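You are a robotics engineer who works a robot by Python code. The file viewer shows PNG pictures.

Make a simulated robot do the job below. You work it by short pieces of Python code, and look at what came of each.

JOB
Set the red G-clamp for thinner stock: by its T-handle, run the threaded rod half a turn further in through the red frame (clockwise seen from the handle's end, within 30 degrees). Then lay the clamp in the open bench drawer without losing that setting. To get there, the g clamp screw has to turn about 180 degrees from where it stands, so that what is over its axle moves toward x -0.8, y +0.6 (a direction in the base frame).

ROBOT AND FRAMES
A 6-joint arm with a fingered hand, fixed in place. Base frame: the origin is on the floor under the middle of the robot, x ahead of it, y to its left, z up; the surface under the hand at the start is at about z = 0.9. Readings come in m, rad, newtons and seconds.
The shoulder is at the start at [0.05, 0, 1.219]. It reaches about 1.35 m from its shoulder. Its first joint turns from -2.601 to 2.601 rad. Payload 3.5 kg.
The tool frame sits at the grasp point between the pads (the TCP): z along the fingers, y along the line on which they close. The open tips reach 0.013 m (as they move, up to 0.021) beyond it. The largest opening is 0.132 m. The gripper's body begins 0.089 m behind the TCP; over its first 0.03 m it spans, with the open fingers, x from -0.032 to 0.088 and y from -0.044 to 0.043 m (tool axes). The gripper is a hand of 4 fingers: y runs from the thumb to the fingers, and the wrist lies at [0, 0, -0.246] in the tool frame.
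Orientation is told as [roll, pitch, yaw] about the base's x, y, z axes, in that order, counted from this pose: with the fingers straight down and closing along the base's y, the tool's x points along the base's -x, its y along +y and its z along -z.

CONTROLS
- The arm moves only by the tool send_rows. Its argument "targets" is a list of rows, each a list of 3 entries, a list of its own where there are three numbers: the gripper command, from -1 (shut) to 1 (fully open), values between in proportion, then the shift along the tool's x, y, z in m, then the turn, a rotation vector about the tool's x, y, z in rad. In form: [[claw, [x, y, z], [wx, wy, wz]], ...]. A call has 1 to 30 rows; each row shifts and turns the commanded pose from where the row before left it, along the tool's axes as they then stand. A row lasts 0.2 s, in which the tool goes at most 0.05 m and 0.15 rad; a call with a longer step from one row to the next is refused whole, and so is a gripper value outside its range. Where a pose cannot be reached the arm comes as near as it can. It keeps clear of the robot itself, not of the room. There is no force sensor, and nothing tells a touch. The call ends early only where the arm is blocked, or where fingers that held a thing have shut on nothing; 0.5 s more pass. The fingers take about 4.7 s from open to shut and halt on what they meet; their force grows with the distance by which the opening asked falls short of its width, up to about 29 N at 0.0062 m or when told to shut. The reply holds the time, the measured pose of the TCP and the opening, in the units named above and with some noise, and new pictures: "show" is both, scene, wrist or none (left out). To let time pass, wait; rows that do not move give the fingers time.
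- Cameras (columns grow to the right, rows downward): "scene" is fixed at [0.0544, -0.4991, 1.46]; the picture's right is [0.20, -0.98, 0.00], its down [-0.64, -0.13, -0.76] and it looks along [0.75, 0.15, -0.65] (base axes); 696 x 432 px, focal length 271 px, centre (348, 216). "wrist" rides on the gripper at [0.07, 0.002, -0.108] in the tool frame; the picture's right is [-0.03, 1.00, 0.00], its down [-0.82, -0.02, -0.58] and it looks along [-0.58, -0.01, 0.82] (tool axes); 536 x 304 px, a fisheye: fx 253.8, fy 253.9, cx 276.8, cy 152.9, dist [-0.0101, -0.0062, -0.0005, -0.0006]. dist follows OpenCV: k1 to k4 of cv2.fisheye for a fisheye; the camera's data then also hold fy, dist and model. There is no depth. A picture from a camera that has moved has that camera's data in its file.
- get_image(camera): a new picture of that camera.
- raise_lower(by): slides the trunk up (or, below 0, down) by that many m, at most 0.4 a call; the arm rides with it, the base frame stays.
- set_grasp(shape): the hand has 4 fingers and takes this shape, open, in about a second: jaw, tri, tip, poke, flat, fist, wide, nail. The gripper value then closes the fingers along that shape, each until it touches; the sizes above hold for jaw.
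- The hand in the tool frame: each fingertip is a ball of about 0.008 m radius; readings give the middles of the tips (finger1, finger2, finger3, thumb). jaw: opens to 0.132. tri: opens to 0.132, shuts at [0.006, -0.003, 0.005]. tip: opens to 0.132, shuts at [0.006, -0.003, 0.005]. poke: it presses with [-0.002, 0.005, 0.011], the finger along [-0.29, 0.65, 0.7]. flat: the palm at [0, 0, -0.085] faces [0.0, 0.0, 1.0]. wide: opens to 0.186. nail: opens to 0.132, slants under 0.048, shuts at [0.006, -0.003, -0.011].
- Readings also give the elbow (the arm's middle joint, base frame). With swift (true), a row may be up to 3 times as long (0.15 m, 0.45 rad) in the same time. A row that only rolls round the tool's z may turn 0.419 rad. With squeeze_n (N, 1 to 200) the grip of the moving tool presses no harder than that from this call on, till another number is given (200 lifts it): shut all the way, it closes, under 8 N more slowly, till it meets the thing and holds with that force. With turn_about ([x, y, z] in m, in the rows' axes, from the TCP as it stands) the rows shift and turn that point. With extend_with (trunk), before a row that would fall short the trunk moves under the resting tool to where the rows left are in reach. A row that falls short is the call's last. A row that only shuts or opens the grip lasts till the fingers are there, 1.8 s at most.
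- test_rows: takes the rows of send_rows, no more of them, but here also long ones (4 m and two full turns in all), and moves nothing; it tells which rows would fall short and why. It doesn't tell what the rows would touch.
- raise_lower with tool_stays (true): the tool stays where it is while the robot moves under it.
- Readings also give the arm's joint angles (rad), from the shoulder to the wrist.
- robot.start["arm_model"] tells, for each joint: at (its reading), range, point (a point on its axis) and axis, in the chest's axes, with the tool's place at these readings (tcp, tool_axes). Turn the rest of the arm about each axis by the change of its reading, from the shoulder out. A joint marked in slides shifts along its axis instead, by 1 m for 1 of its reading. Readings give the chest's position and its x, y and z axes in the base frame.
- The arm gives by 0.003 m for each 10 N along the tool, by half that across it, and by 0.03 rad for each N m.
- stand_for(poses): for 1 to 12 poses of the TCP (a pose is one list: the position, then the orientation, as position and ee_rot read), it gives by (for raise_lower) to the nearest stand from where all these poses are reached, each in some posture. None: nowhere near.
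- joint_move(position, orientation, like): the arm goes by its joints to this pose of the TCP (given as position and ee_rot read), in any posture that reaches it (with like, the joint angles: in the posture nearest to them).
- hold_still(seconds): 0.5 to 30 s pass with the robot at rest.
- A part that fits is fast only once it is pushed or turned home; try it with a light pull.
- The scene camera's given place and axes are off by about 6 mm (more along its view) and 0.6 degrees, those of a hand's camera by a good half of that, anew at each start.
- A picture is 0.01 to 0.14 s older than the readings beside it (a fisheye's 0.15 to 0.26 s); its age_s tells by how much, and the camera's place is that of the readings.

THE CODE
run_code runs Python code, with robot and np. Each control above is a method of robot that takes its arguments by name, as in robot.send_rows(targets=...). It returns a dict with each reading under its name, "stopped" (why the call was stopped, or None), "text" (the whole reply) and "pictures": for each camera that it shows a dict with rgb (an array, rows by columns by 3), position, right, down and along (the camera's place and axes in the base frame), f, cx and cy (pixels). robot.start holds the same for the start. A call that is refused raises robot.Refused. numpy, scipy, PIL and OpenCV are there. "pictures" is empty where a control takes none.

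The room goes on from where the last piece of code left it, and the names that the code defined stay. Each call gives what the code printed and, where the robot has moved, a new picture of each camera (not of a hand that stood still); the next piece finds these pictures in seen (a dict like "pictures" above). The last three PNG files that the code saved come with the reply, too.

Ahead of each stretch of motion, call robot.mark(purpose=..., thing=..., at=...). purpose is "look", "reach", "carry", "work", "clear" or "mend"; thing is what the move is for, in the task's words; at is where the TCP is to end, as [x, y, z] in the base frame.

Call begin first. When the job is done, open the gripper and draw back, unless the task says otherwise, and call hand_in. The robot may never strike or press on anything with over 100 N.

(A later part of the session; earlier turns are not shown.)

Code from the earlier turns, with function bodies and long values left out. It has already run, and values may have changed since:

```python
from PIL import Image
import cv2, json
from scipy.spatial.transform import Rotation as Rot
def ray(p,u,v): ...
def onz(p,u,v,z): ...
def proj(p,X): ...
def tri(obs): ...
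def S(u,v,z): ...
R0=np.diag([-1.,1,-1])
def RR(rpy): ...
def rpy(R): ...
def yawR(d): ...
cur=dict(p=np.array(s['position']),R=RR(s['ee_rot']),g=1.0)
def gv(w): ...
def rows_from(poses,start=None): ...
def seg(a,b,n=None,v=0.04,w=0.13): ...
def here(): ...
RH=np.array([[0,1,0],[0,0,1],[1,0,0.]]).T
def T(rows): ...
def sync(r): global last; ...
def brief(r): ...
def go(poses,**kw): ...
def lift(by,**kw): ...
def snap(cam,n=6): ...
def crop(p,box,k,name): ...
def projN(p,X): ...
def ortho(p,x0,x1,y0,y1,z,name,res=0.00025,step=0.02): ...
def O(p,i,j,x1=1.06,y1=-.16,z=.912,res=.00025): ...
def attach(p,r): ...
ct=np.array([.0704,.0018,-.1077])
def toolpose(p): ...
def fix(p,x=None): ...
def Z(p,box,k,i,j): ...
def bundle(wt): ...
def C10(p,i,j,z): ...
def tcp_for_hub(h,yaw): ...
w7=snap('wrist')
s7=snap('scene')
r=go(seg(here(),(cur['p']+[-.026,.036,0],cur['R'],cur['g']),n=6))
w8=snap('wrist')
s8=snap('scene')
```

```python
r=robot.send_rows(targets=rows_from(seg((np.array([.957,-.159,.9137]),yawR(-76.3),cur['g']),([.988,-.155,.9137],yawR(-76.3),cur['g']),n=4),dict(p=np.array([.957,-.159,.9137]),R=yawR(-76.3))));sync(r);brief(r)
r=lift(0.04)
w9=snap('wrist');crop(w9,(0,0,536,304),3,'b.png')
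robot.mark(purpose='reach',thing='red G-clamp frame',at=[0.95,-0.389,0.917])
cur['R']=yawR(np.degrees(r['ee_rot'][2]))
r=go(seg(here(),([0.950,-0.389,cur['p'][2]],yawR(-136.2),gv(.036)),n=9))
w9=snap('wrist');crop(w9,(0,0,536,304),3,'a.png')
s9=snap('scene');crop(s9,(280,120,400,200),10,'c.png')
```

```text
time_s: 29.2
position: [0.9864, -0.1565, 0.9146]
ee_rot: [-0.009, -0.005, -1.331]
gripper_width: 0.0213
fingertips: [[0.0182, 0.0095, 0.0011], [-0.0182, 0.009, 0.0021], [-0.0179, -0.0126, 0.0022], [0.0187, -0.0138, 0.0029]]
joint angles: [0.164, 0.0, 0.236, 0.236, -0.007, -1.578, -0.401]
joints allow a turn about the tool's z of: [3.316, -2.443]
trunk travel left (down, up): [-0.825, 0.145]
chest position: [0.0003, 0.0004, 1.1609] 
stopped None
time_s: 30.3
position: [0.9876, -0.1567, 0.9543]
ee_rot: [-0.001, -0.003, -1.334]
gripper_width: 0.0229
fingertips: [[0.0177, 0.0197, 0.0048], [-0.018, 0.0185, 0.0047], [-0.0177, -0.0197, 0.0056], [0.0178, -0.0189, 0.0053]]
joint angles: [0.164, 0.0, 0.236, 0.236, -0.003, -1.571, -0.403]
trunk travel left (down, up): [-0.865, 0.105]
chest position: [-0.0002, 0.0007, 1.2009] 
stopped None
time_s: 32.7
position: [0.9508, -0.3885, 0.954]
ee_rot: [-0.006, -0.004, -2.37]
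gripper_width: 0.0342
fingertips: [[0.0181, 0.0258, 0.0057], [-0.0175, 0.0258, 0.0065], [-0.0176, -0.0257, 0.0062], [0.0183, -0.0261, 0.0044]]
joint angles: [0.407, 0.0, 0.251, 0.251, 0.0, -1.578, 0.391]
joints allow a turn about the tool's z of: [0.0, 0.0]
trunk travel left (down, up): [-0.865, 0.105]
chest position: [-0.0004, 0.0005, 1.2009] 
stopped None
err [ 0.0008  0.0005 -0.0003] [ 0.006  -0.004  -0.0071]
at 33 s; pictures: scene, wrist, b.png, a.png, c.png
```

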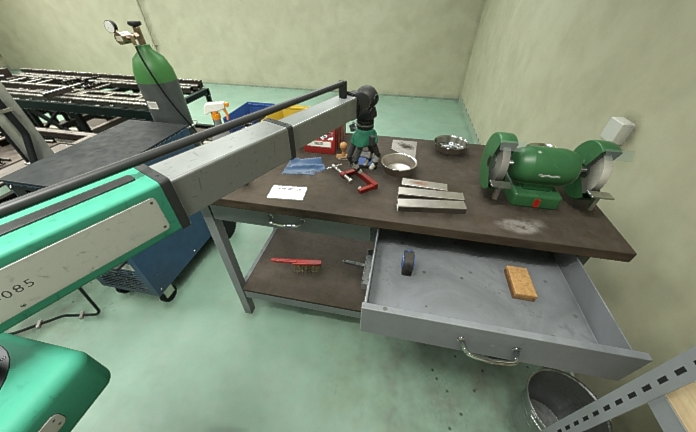

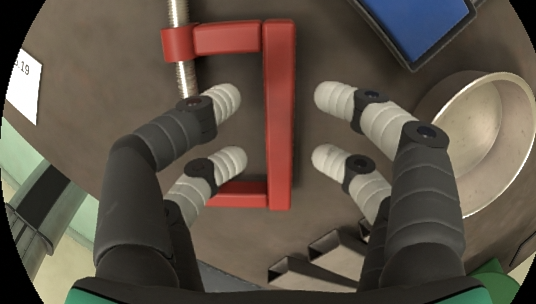

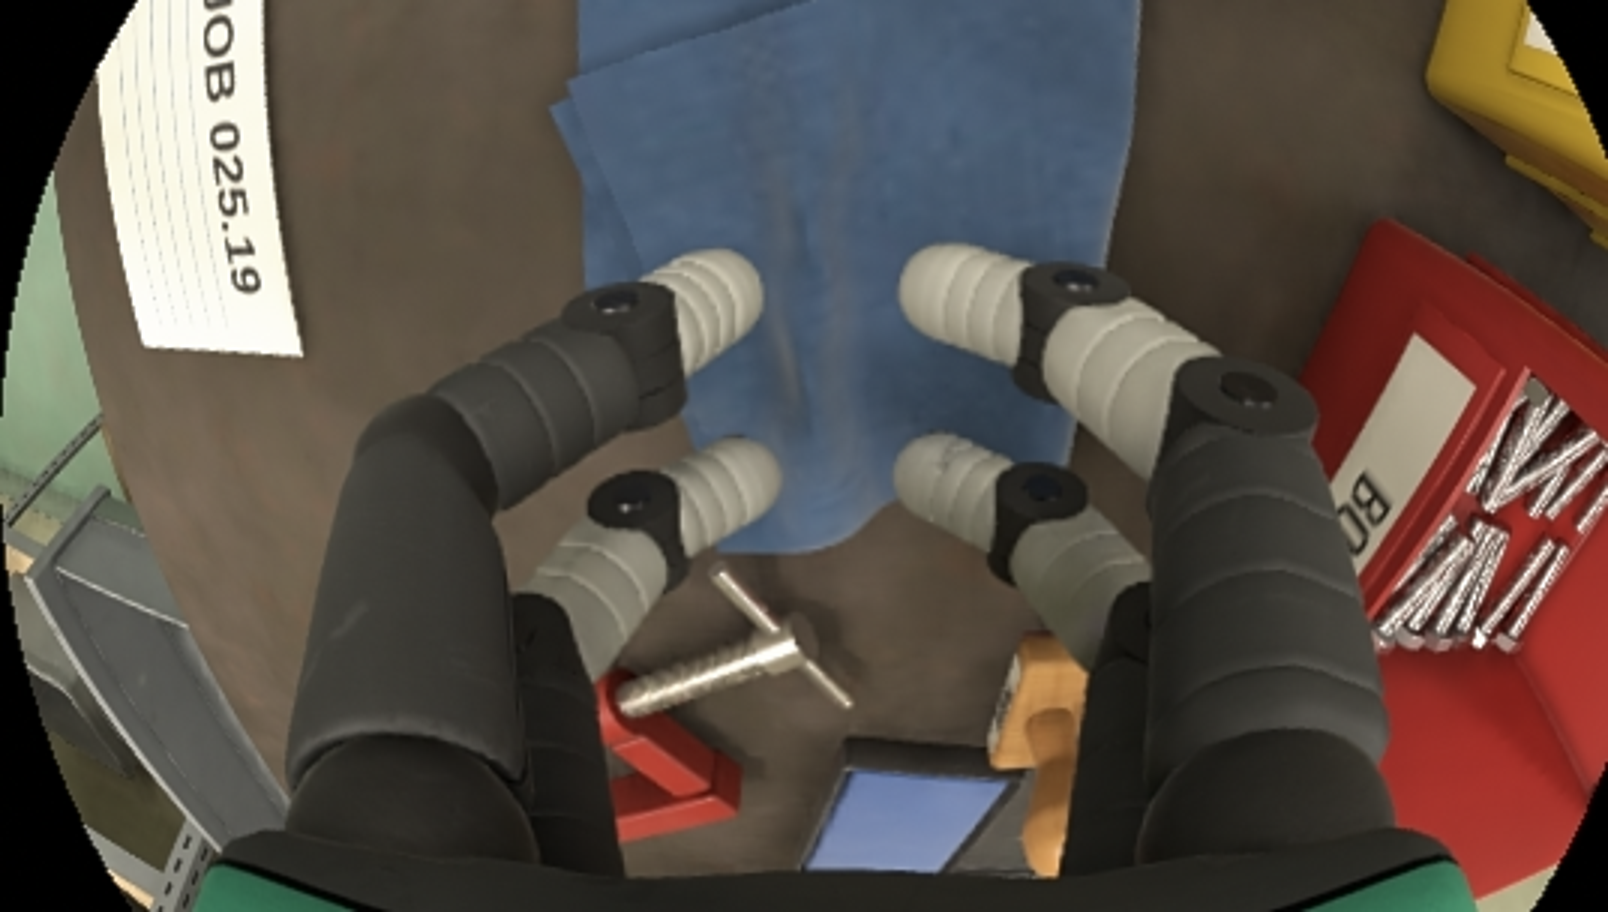

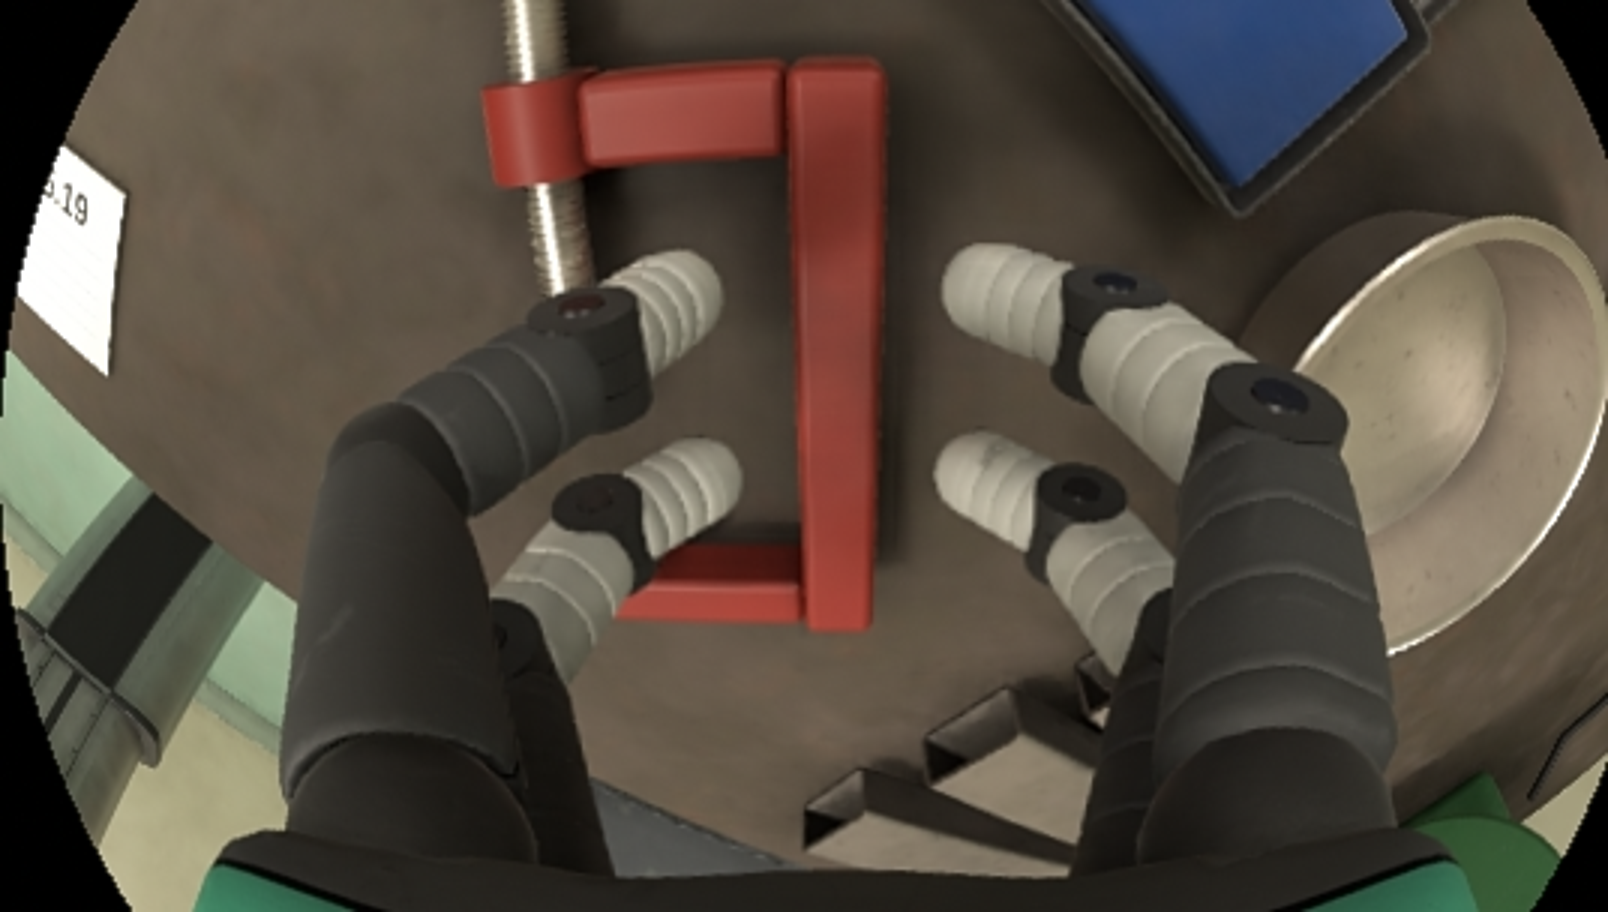

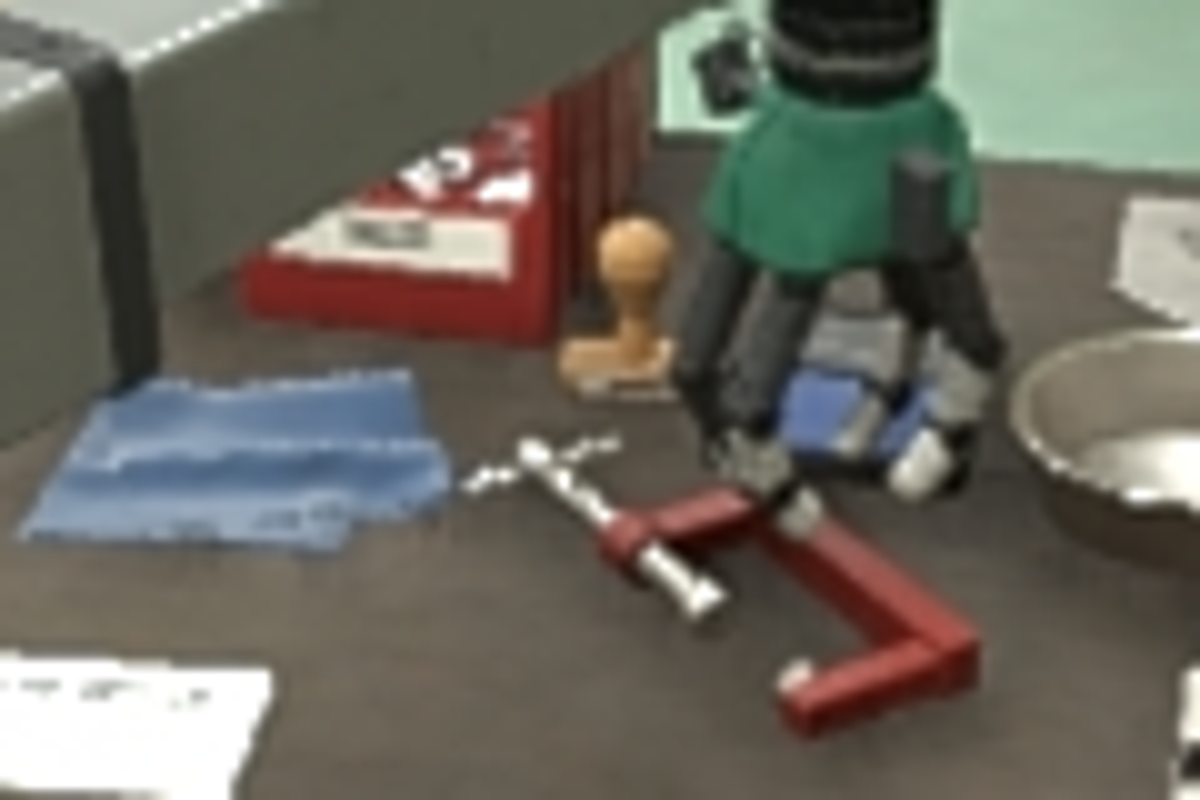

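```python
r=lift(-0.037)
r=robot.send_rows(targets=[[-1,[0,0,0],[0,0,0]]]);sync(r);cur['g']=-1;brief(r)
assert 0.009<r['gripper_width']<0.02
robot.mark(purpose='carry',thing='red G-clamp, to the bench edge so that its T-handle can turn',at=[0.793,-0.306,0.917])
r=lift(0.02)
def ease(a,b,n):
    p,R,g=a;q,Q,h=b;q=np.array(q,float);rv=Rot.from_matrix(R.T@Q).as_rotvec()
    w=np.minimum(1,np.minimum(np.arange(1,n+1),np.arange(n,0,-1))/3);ts=np.cumsum(w)/w.sum()
    return [(p+(q-p)*t,R@Rot.from_rotvec(rv*t).as_matrix(),g+(h-g)*t) for t in ts]
cur['R']=yawR(np.degrees(r['ee_rot'][2]))
r=go(ease(here(),([0.793,-0.306,cur['p'][2]],yawR(0),-1),20))
r=robot.hold_still(seconds=.5);sync(r)
w10=snap('wrist');crop(w10,(0,0,536,304),3,'a.png')
s10=snap('scene');crop(s10,(270,150,390,230),10,'c.png')
```

```text
time_s: 33.8
position: [0.9509, -0.3881, 0.9161]
ee_rot: [-0.006, -0.004, -2.369]
gripper_width: 0.0342
fingertips: [[0.0181, 0.0258, 0.0057], [-0.0175, 0.0258, 0.0065], [-0.0176, -0.0257, 0.0062], [0.0183, -0.0261, 0.0044]]
joint angles: [0.407, 0.0, 0.251, 0.251, -0.002, -1.576, 0.391]
trunk travel left (down, up): [-0.828, 0.142]
chest position: [-0.0001, -0.0004, 1.1627] 
stopped None
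time_s: 35.7
position: [0.951, -0.3881, 0.9157]
ee_rot: [-0.004, -0.002, -2.369]
gripper_width: 0.0143
fingertips: [[0.0184, 0.0141, 0.0037], [-0.0184, 0.0131, 0.0046], [-0.0177, -0.0141, 0.0045], [0.0179, -0.0132, 0.0039]]
joint angles: [0.407, 0.0, 0.251, 0.251, 0.0, -1.574, 0.391]
joints allow a turn about the tool's z of: [2.618, -3.316]
trunk travel left (down, up): [-0.828, 0.142]
chest position: [0.0003, -0.0005, 1.1627] 
stopped None
time_s: 36.7
position: [0.9517, -0.389, 0.9377]
ee_rot: [-0.002, -0.003, -2.37]
gripper_width: 0.0143
fingertips: [[0.0184, 0.0141, 0.0037], [-0.0184, 0.0131, 0.0046], [-0.0177, -0.0141, 0.0045], [0.0179, -0.0132, 0.0039]]
joint angles: [0.407, 0.0, 0.251, 0.251, -0.003, -1.573, 0.391]
trunk travel left (down, up): [-0.848, 0.122]
chest position: [0.0005, -0.0006, 1.1842] 
stopped None
time_s: 41.1
position: [0.7933, -0.304, 0.9372]
ee_rot: [0.002, 0.005, -0.002]
gripper_width: 0.0143
fingertips: [[0.0184, 0.0141, 0.0037], [-0.0184, 0.0131, 0.0046], [-0.0177, -0.0141, 0.0045], [0.0179, -0.0132, 0.0039]]
joint angles: [0.389, 0.0, 0.162, 0.162, 0.0, -1.576, -1.957]
joints allow a turn about the tool's z of: [4.887, -1.047]
trunk travel left (down, up): [-0.848, 0.122]
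chest position: [-0.0011, -0.0005, 1.1858] 
stopped None
err [ 0.0003  0.002  -0.0005] [-0.002  0.005  0.002]
at 42 s; pictures: scene, wrist, a.png, c.png
```

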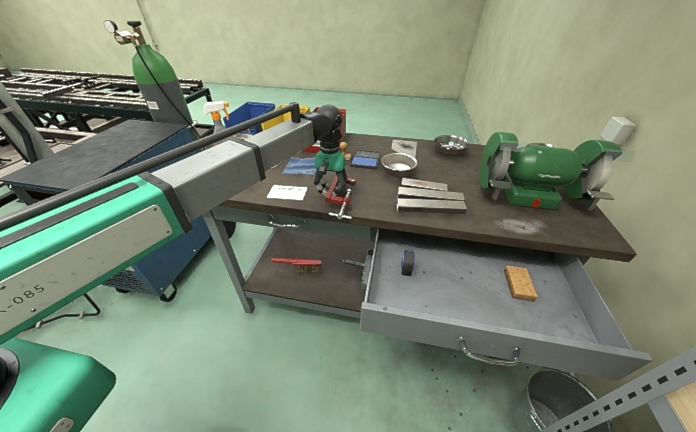

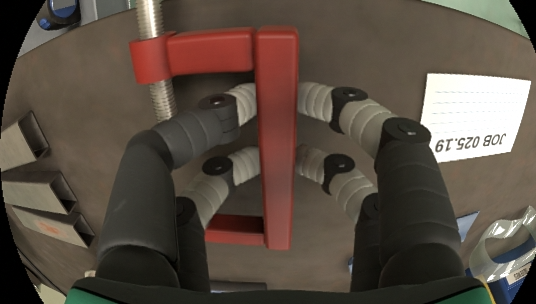

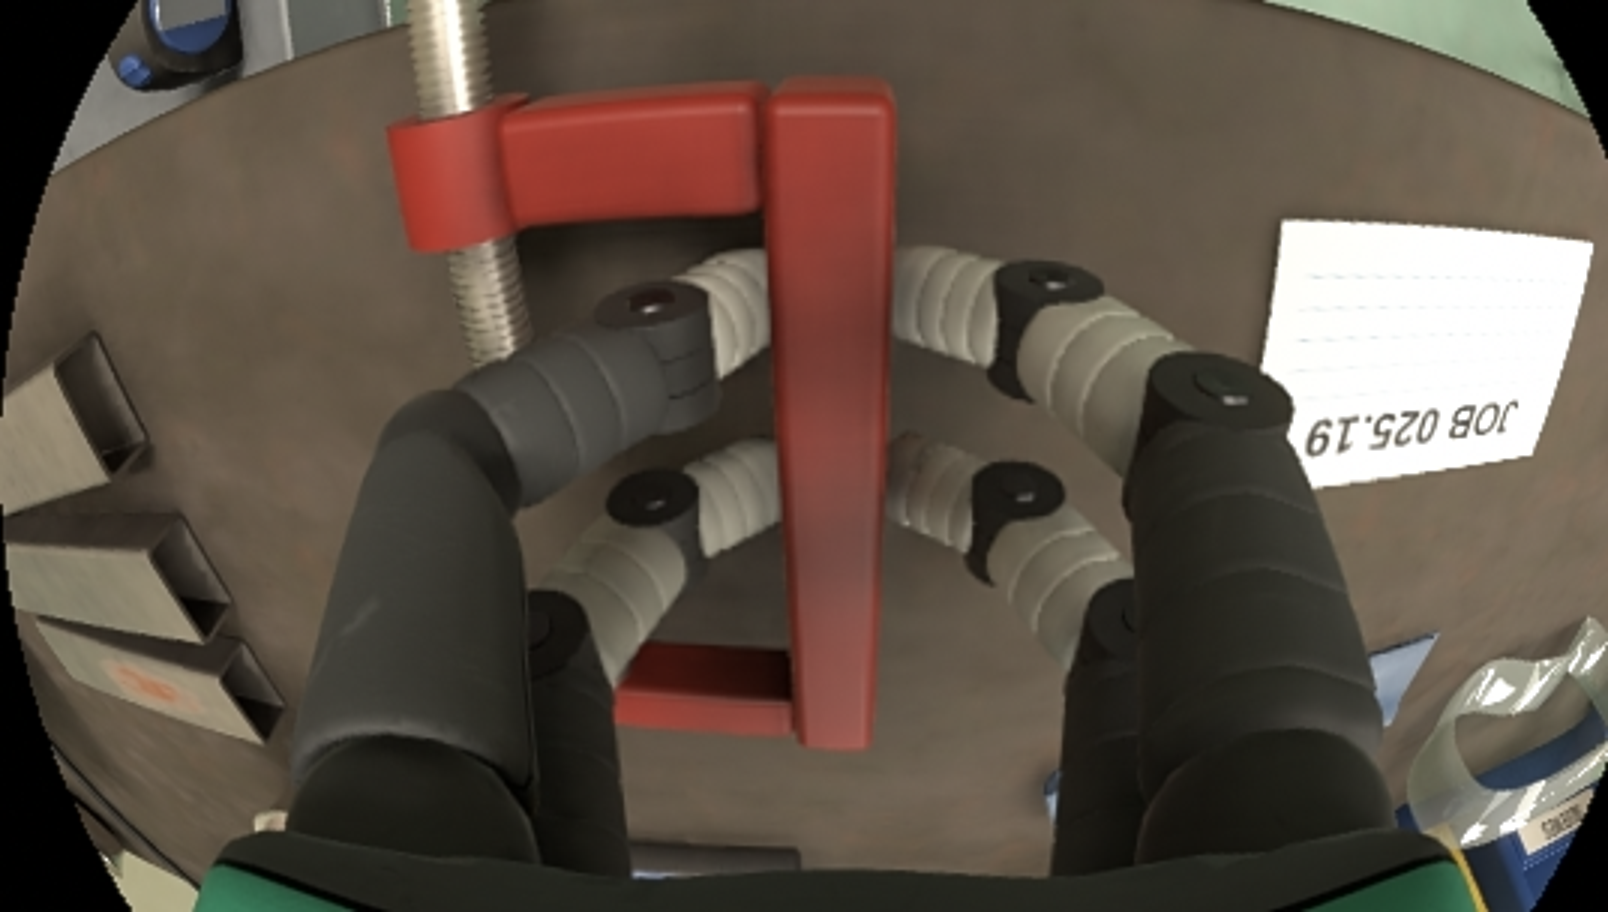

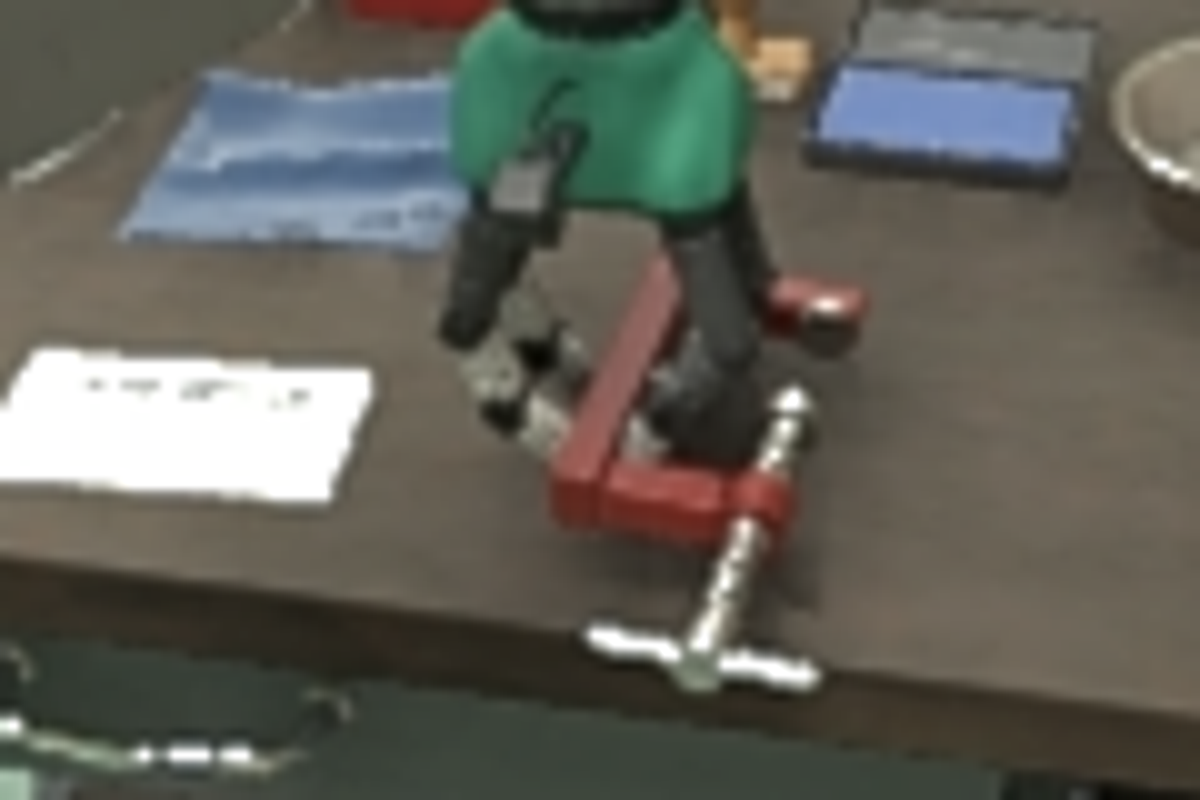

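```python
print('edge',[onz(*Z(w10,(0,0),3,*q),.902) for q in[(60,173),(250,80),(400,27),(1290,6),(1570,112)]])
print('boss',[onz(*Z(w10,(0,0),3,*q),.932) for q in[(390,130),(412,250),(450,10),(490,330)]])
print('back',[onz(*Z(w10,(0,0),3,*q),.945) for q in[(832,78),(836,750)]])
def FK(j1,rr,j5,j6,j7,zw):
    R=Rot.from_euler('ZXY',[-j1,j5,-(j6+np.pi/2)]).as_matrix()@R0@Rot.from_euler('z',j7+np.pi/2).as_matrix()
    W=np.array([.05+rr*np.cos(j1),-rr*np.sin(j1),zw]);return W+.2463*R[:,2],R
def IK(p,R):
    W=np.array(p)-.2463*R[:,2];j1=-np.arctan2(W[1],W[0]-.05);rr=np.hypot(W[1],W[0]-.05)
    z=Rot.from_euler('z',j1).apply(R[:,2]);j6=-np.arccos(z[0]);j5=np.arctan2(z[1],-z[2])
    M=FK(j1,rr,j5,j6,0,0)[1].T@R
    return np.array([j1,rr,j5,j6,np.arctan2(M[1,0],M[0,0]),W[2]])
print(IK(cur['p'],cur['R']),r['joint angles'])
def jpath(qa,qb,ga,gb,n):
    w=np.minimum(1,np.minimum(np.arange(1,n+1),np.arange(n,0,-1))/3);ts=np.cumsum(w)/w.sum()
    return [(*FK(*(qa+(qb-qa)*t)),ga+(gb-ga)*t) for t in ts]
qa=IK(cur['p'],cur['R']);qb=IK([.628,-.364,qa[5]],RH);print(qb)
P=jpath(qa,qb,-1,-1,20)
print(np.array([p for p,_,_ in P]));rw=rows_from(P);print(max(np.linalg.norm(x[1]) for x in rw),max(np.linalg.norm(x[2]) for x in rw))
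T(rw+[[-1,[0,0,.04],[0,0,0]]]+[[-1,[0,0,0],[0,0,np.pi/8]]]*8)
```

```text
edge [array([ 0.7158, -0.5229,  0.902 ]), array([ 0.7157, -0.4311,  0.902 ]), array([ 0.7152, -0.3876,  0.902 ]), array([ 0.7141, -0.2111,  0.902 ]), array([ 0.7152, -0.1077,  0.902 ])]
boss [array([ 0.7333, -0.3747,  0.932 ]), array([ 0.755 , -0.3754,  0.932 ]), array([ 0.716 , -0.3603,  0.932 ]), array([ 0.7715, -0.3635,  0.932 ])]
back [array([ 0.7326, -0.3027,  0.945 ]), array([ 0.8749, -0.3057,  0.945 ])]
[ 0.3877  0.8038 -0.0037 -1.5747 -1.9565  1.1835] [0.389, 0.0, 0.162, 0.162, -0.003, -1.574, -1.957]
[ 0.8318  0.4925  1.5708 -0.8318 -1.5708  1.1835]
[[ 0.7909 -0.303   0.9373]
 [ 0.7872 -0.3001  0.9382]
 [ 0.7821 -0.2959  0.9415]
 [ 0.7774 -0.2921  0.9471]
 [ 0.7729 -0.289   0.9548]
 [ 0.7684 -0.2867  0.9646]
 [ 0.7638 -0.2854  0.9762]
 [ 0.7588 -0.2853  0.9896]
 [ 0.7532 -0.2864  1.0045]
 [ 0.7468 -0.2889  1.0207]
 [ 0.7394 -0.2927  1.0379]
 [ 0.7309 -0.2979  1.056 ]
 [ 0.721  -0.3044  1.0747]
 [ 0.7097 -0.3121  1.0936]
 [ 0.6968 -0.3209  1.1126]
 [ 0.6822 -0.3307  1.1313]
 [ 0.6658 -0.3413  1.1495]
 [ 0.6478 -0.3525  1.167 ]
 [ 0.6348 -0.3601  1.1781]
 [ 0.628  -0.364   1.1835]]
0.027494294670820745 0.12205587268987414
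every row is in reach
at 42 s; pictures: scene, wrist
```

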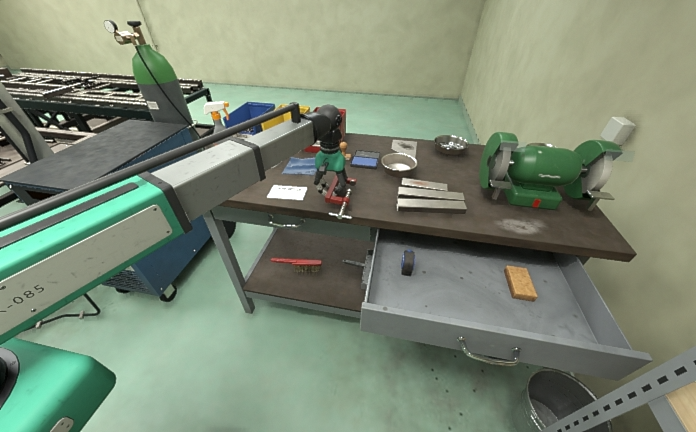

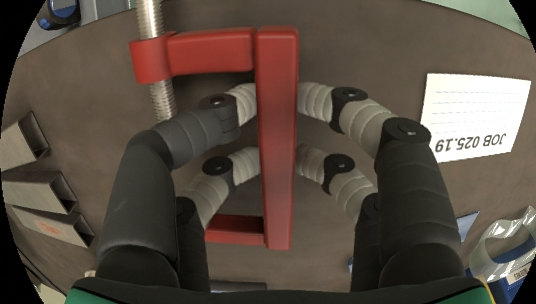

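```python
r=lift(-0.0205)
r=robot.send_rows(targets=[[gv(.036),[0,0,0],[0,0,0]]]);sync(r);cur['g']=gv(.036);brief(r)
w11=snap('wrist')
robot.mark(purpose='reach',thing='T-handle of the G-clamp',at=[0.662,-0.362,0.914])
r=lift(0.035)
s11=snap('scene');crop(s11,(300,160,380,240),10,'b.png')
qa=IK(cur['p'],cur['R']);qb=IK([.623,-.362,qa[5]],RH);print(qb)
r=go(jpath(qa,qb,cur['g'],cur['g'],18))
r=lift(0.97-cur['p'][2])
r=robot.hold_still(seconds=.5);sync(r)
w12=snap('wrist');crop(w12,(0,0,536,304),3,'a.png')
```

```text
time_s: 42.5
position: [0.7925, -0.3047, 0.9172]
ee_rot: [-0.002, 0.005, -0.004]
gripper_width: 0.0143
fingertips: [[0.0184, 0.0141, 0.0037], [-0.0184, 0.0131, 0.0046], [-0.0177, -0.0141, 0.0045], [0.0179, -0.0132, 0.0039]]
joint angles: [0.387, 0.0, 0.162, 0.162, -0.003, -1.574, -1.957]
trunk travel left (down, up): [-0.828, 0.142]
chest position: [0.0, 0.0005, 1.1652] 
stopped None
time_s: 43.7
position: [0.7929, -0.3047, 0.9156]
ee_rot: [-0.002, 0.005, -0.004]
gripper_width: 0.0361
fingertips: [[0.0185, 0.0265, 0.005], [-0.0178, 0.026, 0.0049], [-0.0181, -0.0259, 0.0051], [0.0187, -0.0256, 0.0046]]
joint angles: [0.387, 0.0, 0.162, 0.162, -0.003, -1.574, -1.957]
joints allow a turn about the tool's z of: [4.887, -1.047]
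trunk travel left (down, up): [-0.828, 0.142]
chest position: [-0.0002, 0.0002, 1.1622] 
stopped None
time_s: 44.8
position: [0.7921, -0.3043, 0.9521]
ee_rot: [-0.002, 0.005, -0.004]
gripper_width: 0.0349
fingertips: [[0.0185, 0.0265, 0.005], [-0.0178, 0.026, 0.0049], [-0.0181, -0.0259, 0.0051], [0.0185, -0.0258, 0.0062]]
joint angles: [0.387, 0.0, 0.162, 0.162, -0.003, -1.574, -1.957]
trunk travel left (down, up): [-0.863, 0.107]
chest position: [-0.0005, 0.001, 1.1973] 
stopped None
[ 0.8366  0.4876  1.5708 -0.8366 -1.5708  1.1984]
time_s: 48.9
position: [0.6252, -0.361, 1.1979]
ee_rot: [1.568, 0.002, -1.57]
gripper_width: 0.0349
fingertips: [[0.0185, 0.0265, 0.005], [-0.0178, 0.026, 0.0049], [-0.0181, -0.0259, 0.0051], [0.0185, -0.0258, 0.0062]]
joint angles: [0.833, 0.0, 0.005, 0.005, 1.567, -0.834, -1.567]
joints allow a turn about the tool's z of: [4.538, -1.396]
trunk travel left (down, up): [-0.863, 0.107]
chest position: [-0.0005, 0.001, 1.1973] 
stopped None
err [ 0.0022  0.001  -0.0005] [0.0028 0.0008 0.002 ]
time_s: 51.9
position: [0.6251, -0.3627, 0.9697]
ee_rot: [1.568, 0.0, -1.57]
gripper_width: 0.0349
fingertips: [[0.0185, 0.0265, 0.005], [-0.0178, 0.026, 0.0049], [-0.0181, -0.0259, 0.0051], [0.0185, -0.0258, 0.0062]]
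joint angles: [0.834, 0.0, 0.003, 0.003, 1.566, -0.836, -1.567]
trunk travel left (down, up): [-0.635, 0.335]
chest position: [-0.0007, -0.0013, 0.9714] 
stopped None
at 52 s; pictures: scene, wrist, b.png, a.png
```

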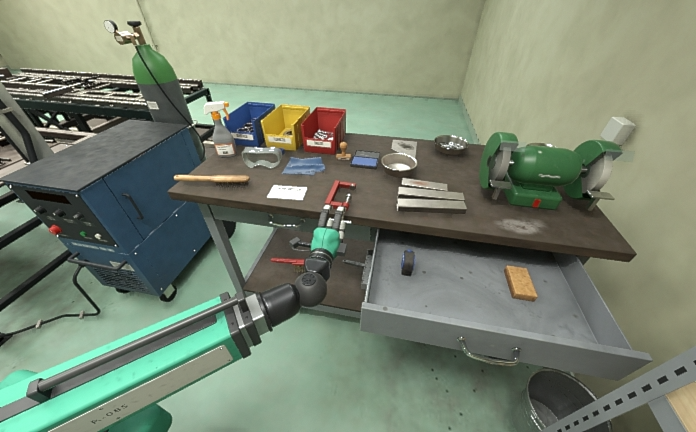

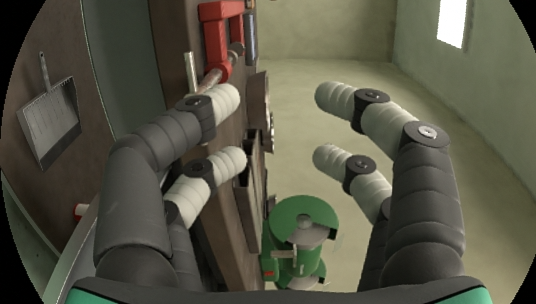

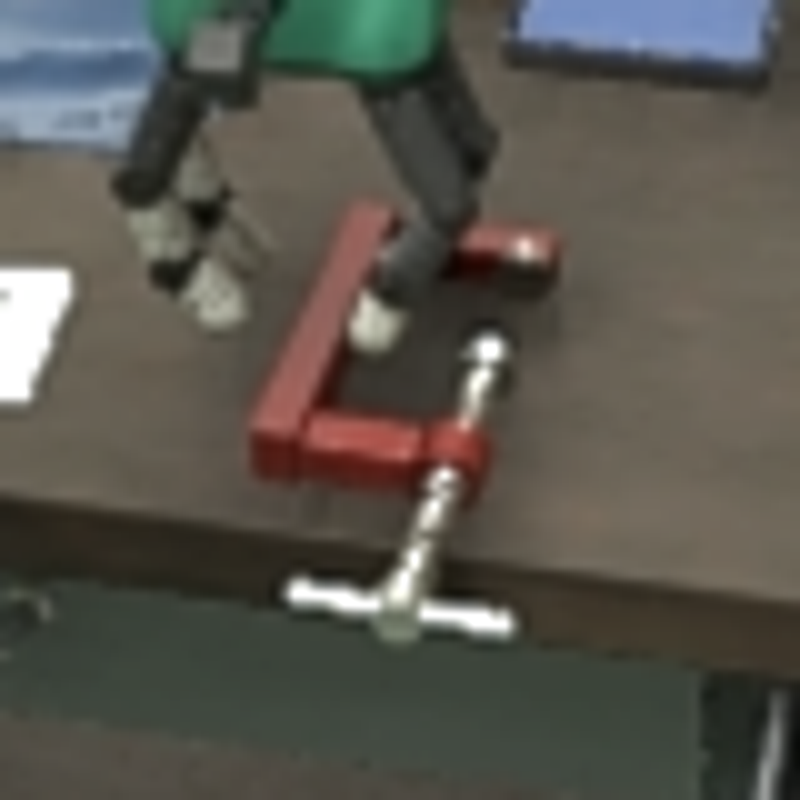

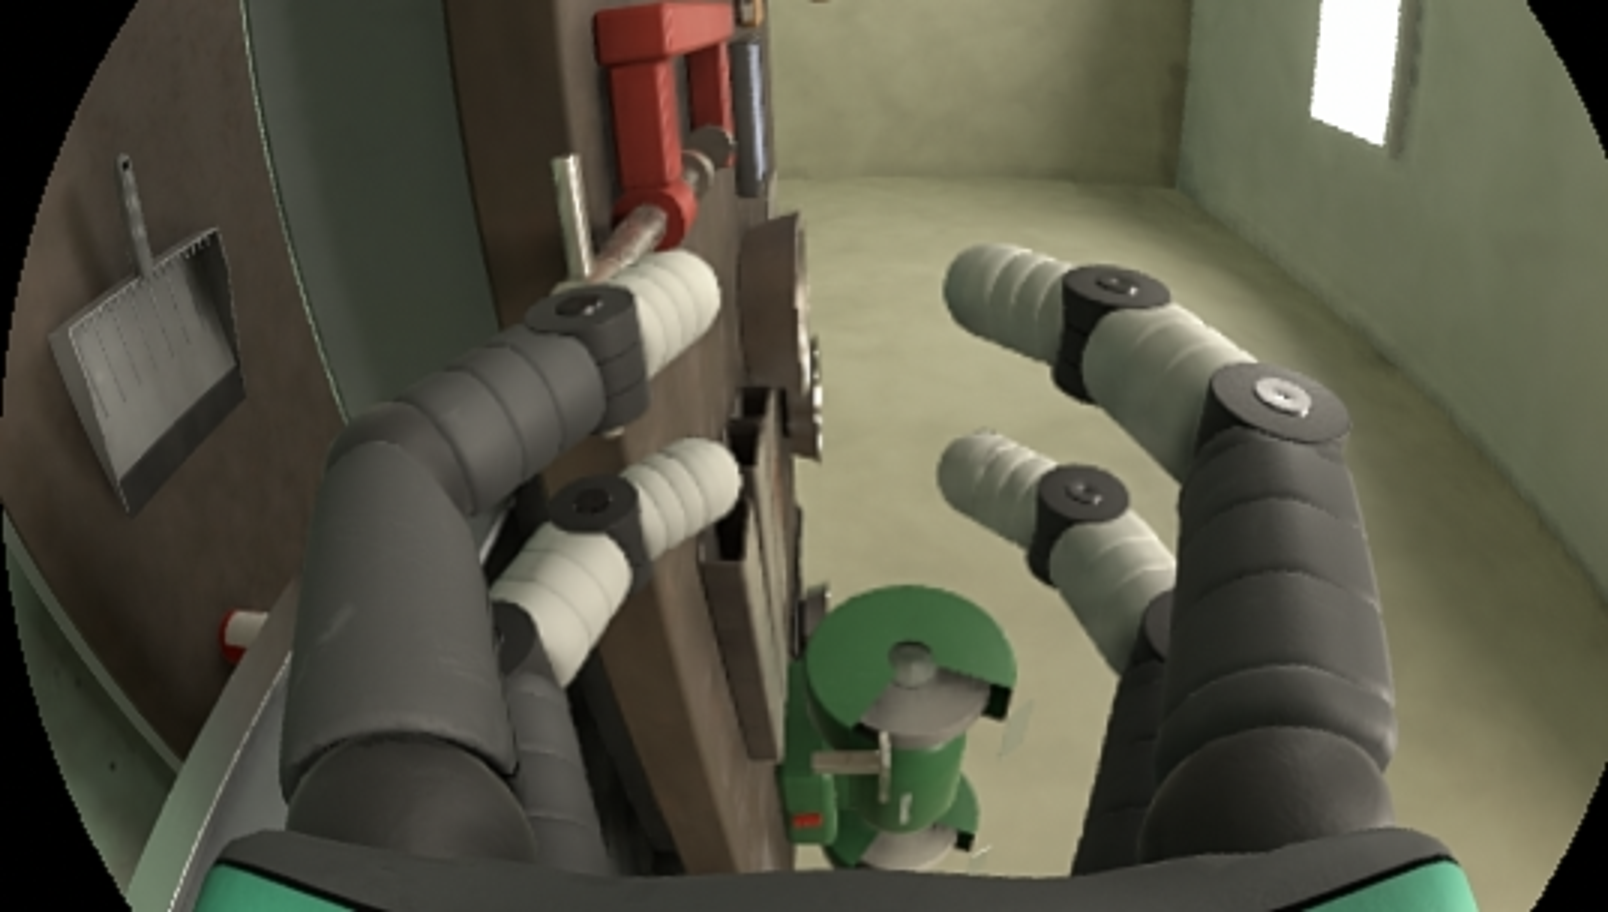

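```python
e1=onz(*Z(w12,(0,0),3,565,157),.914);e2=onz(*Z(w12,(0,0),3,612,435),.914);print(e1,e2)
print(tri([Z(w12,(0,0),3,565,157),Z(s11,(300,160),10,288,592)]),tri([Z(w12,(0,0),3,612,435),Z(s11,(300,160),10,513,624)]))
assert min(e1[0],e2[0])>.656
r=lift(0.914-0.9698)
r=robot.hold_still(seconds=.5);sync(r);brief(r)
w13=snap('wrist');crop(w13,(0,0,536,304),3,'a.png');crop(w13,(200,20,360,180),6,'b.png')
s13=snap('scene');crop(s13,(290,170,390,290),8,'c.png')
```

```text
[ 0.6674 -0.3203  0.914 ] [ 0.6657 -0.3882  0.914 ]
(array([ 0.6494, -0.3169,  0.9206]), [array([-0.1,  0.2]), array([-0., -0.])]) (array([ 0.6571, -0.3843,  0.9153]), [array([-2.1,  2.1]), array([-0.2, -0.6])])
time_s: 53.7
position: [0.6242, -0.3613, 0.9136]
ee_rot: [1.568, 0.0, -1.57]
gripper_width: 0.0349
fingertips: [[0.0185, 0.0265, 0.005], [-0.0178, 0.026, 0.0049], [-0.0181, -0.0259, 0.0051], [0.0185, -0.0258, 0.0062]]
joint angles: [0.834, 0.0, 0.003, 0.003, 1.567, -0.836, -1.567]
trunk travel left (down, up): [-0.579, 0.391]
chest position: [0.0008, 0.0004, 0.9136] 
stopped None
time_s: 54.2
position: [0.6242, -0.3613, 0.9135]
ee_rot: [1.568, 0.0, -1.57]
gripper_width: 0.0349
fingertips: [[0.0185, 0.0265, 0.005], [-0.0178, 0.026, 0.0049], [-0.0181, -0.0259, 0.0051], [0.0185, -0.0258, 0.0062]]
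joint angles: [0.834, 0.0, 0.003, 0.003, 1.566, -0.836, -1.567]
trunk travel left (down, up): [-0.579, 0.391]
chest position: [0.0008, 0.0004, 0.9137] 
stopped None
at 54 s; pictures: scene, wrist, a.png, b.png, c.png
```

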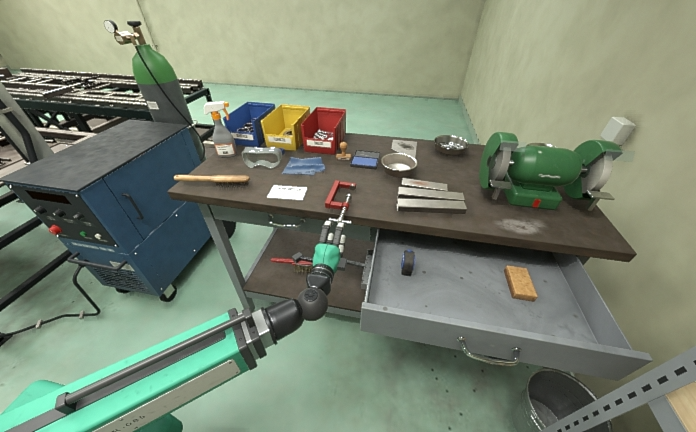

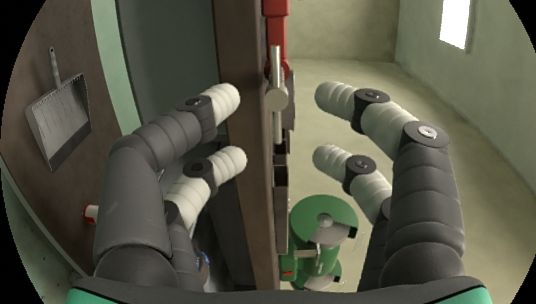

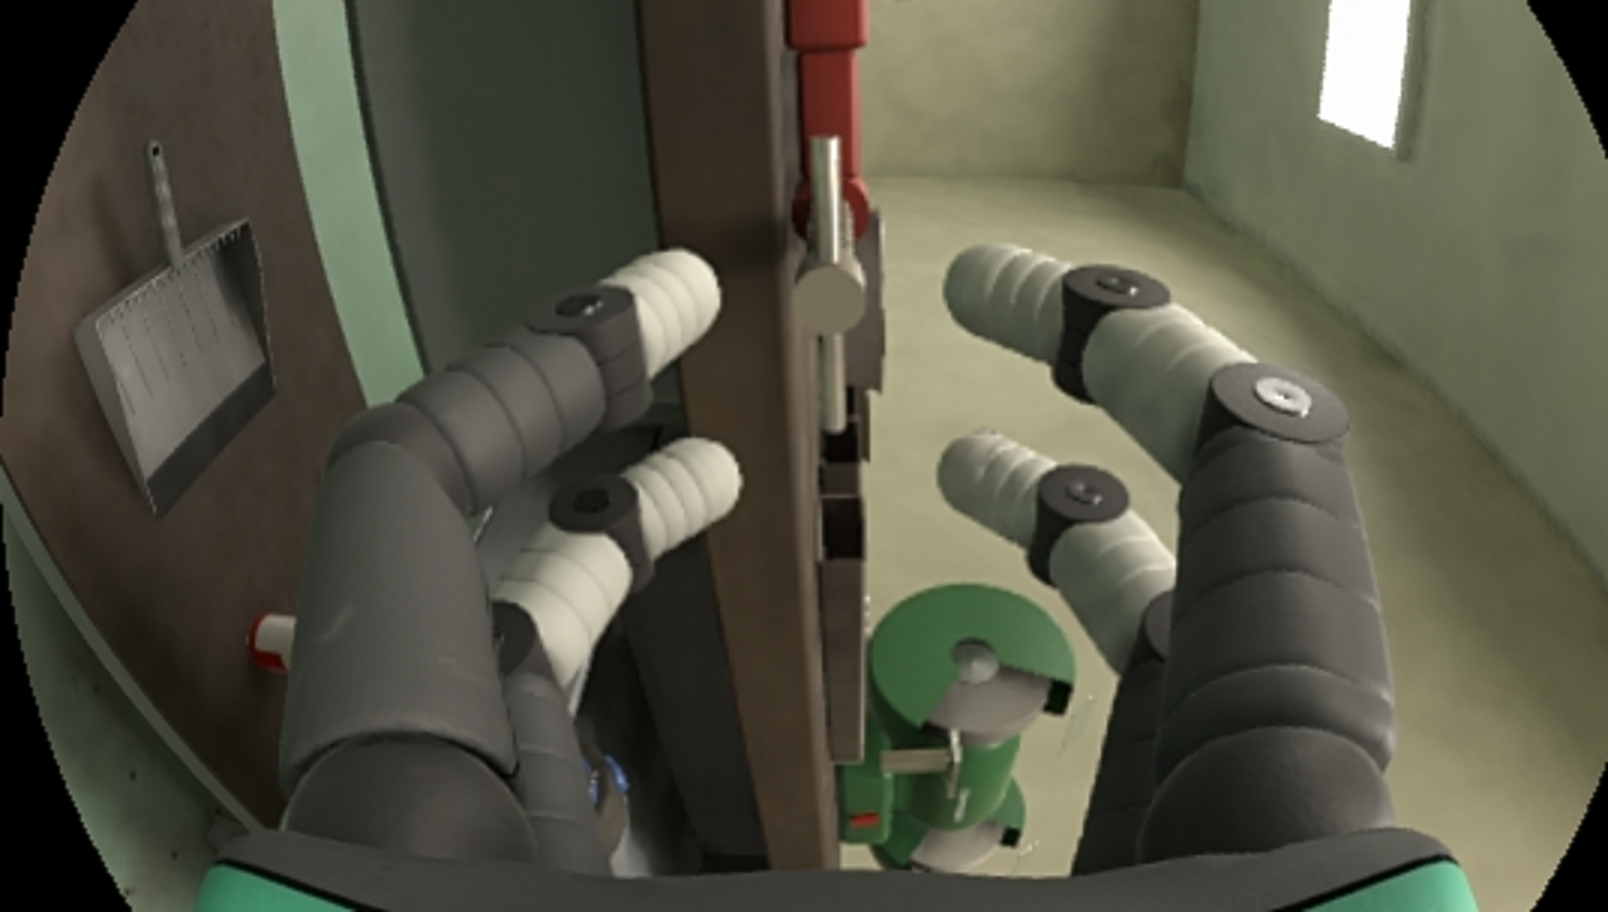

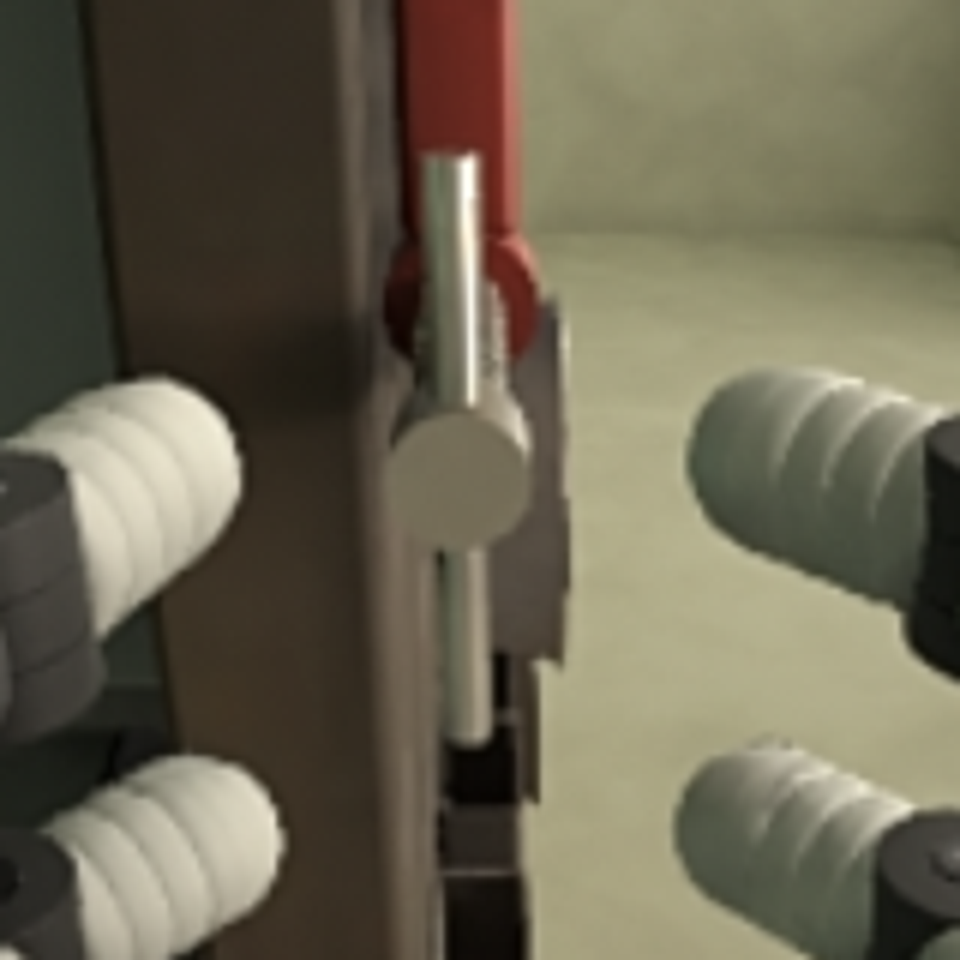

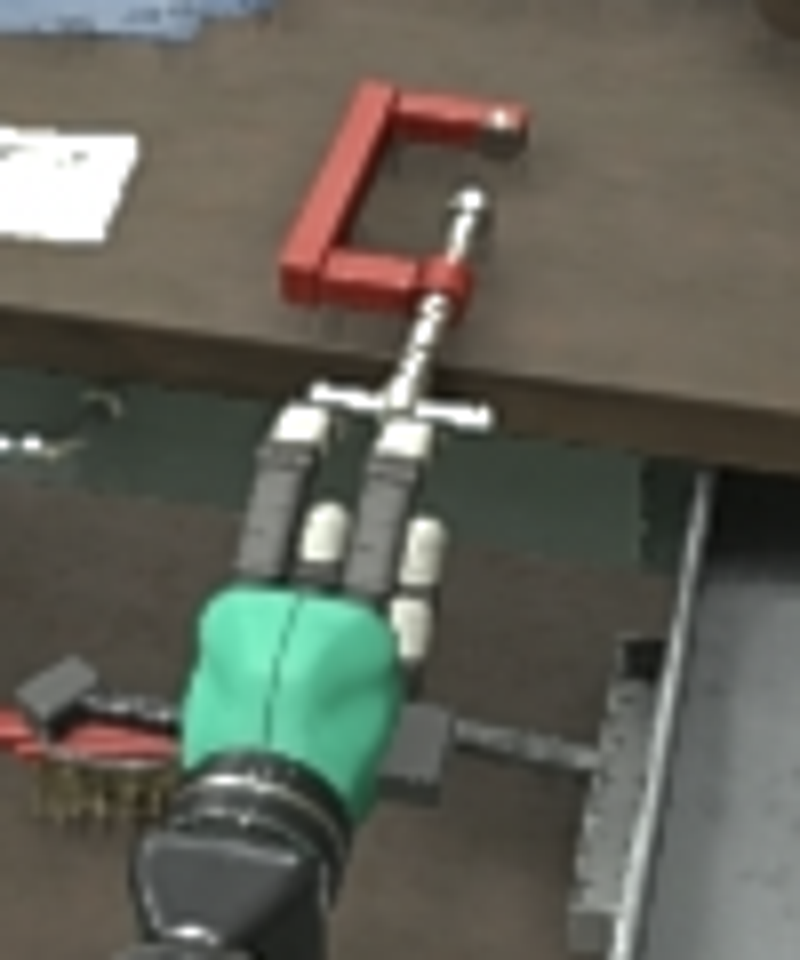

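```python
print(tri([Z(w12,(0,0),3,565,156),Z(w13,(200,20),6,451,152)]),tri([Z(w12,(0,0),3,612,433),Z(w13,(200,20),6,466,738)]))
print('frame corner',tri([Z(w12,(0,0),3,663,57),Z(w13,(0,0),3,864,44)]))
def overlay(p,pts,box,k,name,rad=.008):
    im=np.array(Image.fromarray(p['rgb']).crop(box).resize(((box[2]-box[0])*k,(box[3]-box[1])*k),Image.BICUBIC))
    for X in pts:
        u=proj(p,X);rr=rad/np.linalg.norm(X-p['position'])*p['f']
        cv2.circle(im,(int((u[0]+.5-box[0])*k),int((u[1]+.5-box[1])*k)),int(rr*k),(0,255,0),1)
    Image.fromarray(im).save(name)
tipsW=[cur['p']+cur['R']@np.array(t) for t in last['fingertips']]
overlay(s13,tipsW+[cur['p']+cur['R']@ct,cur['p']+[.042,0,0]],(285,205,365,270),14,'a.png')
crop(w11,(0,0,536,304),3,'b.png')
```

```text
(array([ 0.6725, -0.3215,  0.9121]), [array([0.1, 0.6]), array([-0. , -0.6])]) (array([ 0.6715, -0.3917,  0.9119]), [array([0. , 0.4]), array([-0. , -0.4])])
frame corner (array([ 0.7329, -0.3064,  0.9222]), [array([0. , 0.3]), array([-0. , -0.3])])
at 54 s; pictures: a.png, b.png
```

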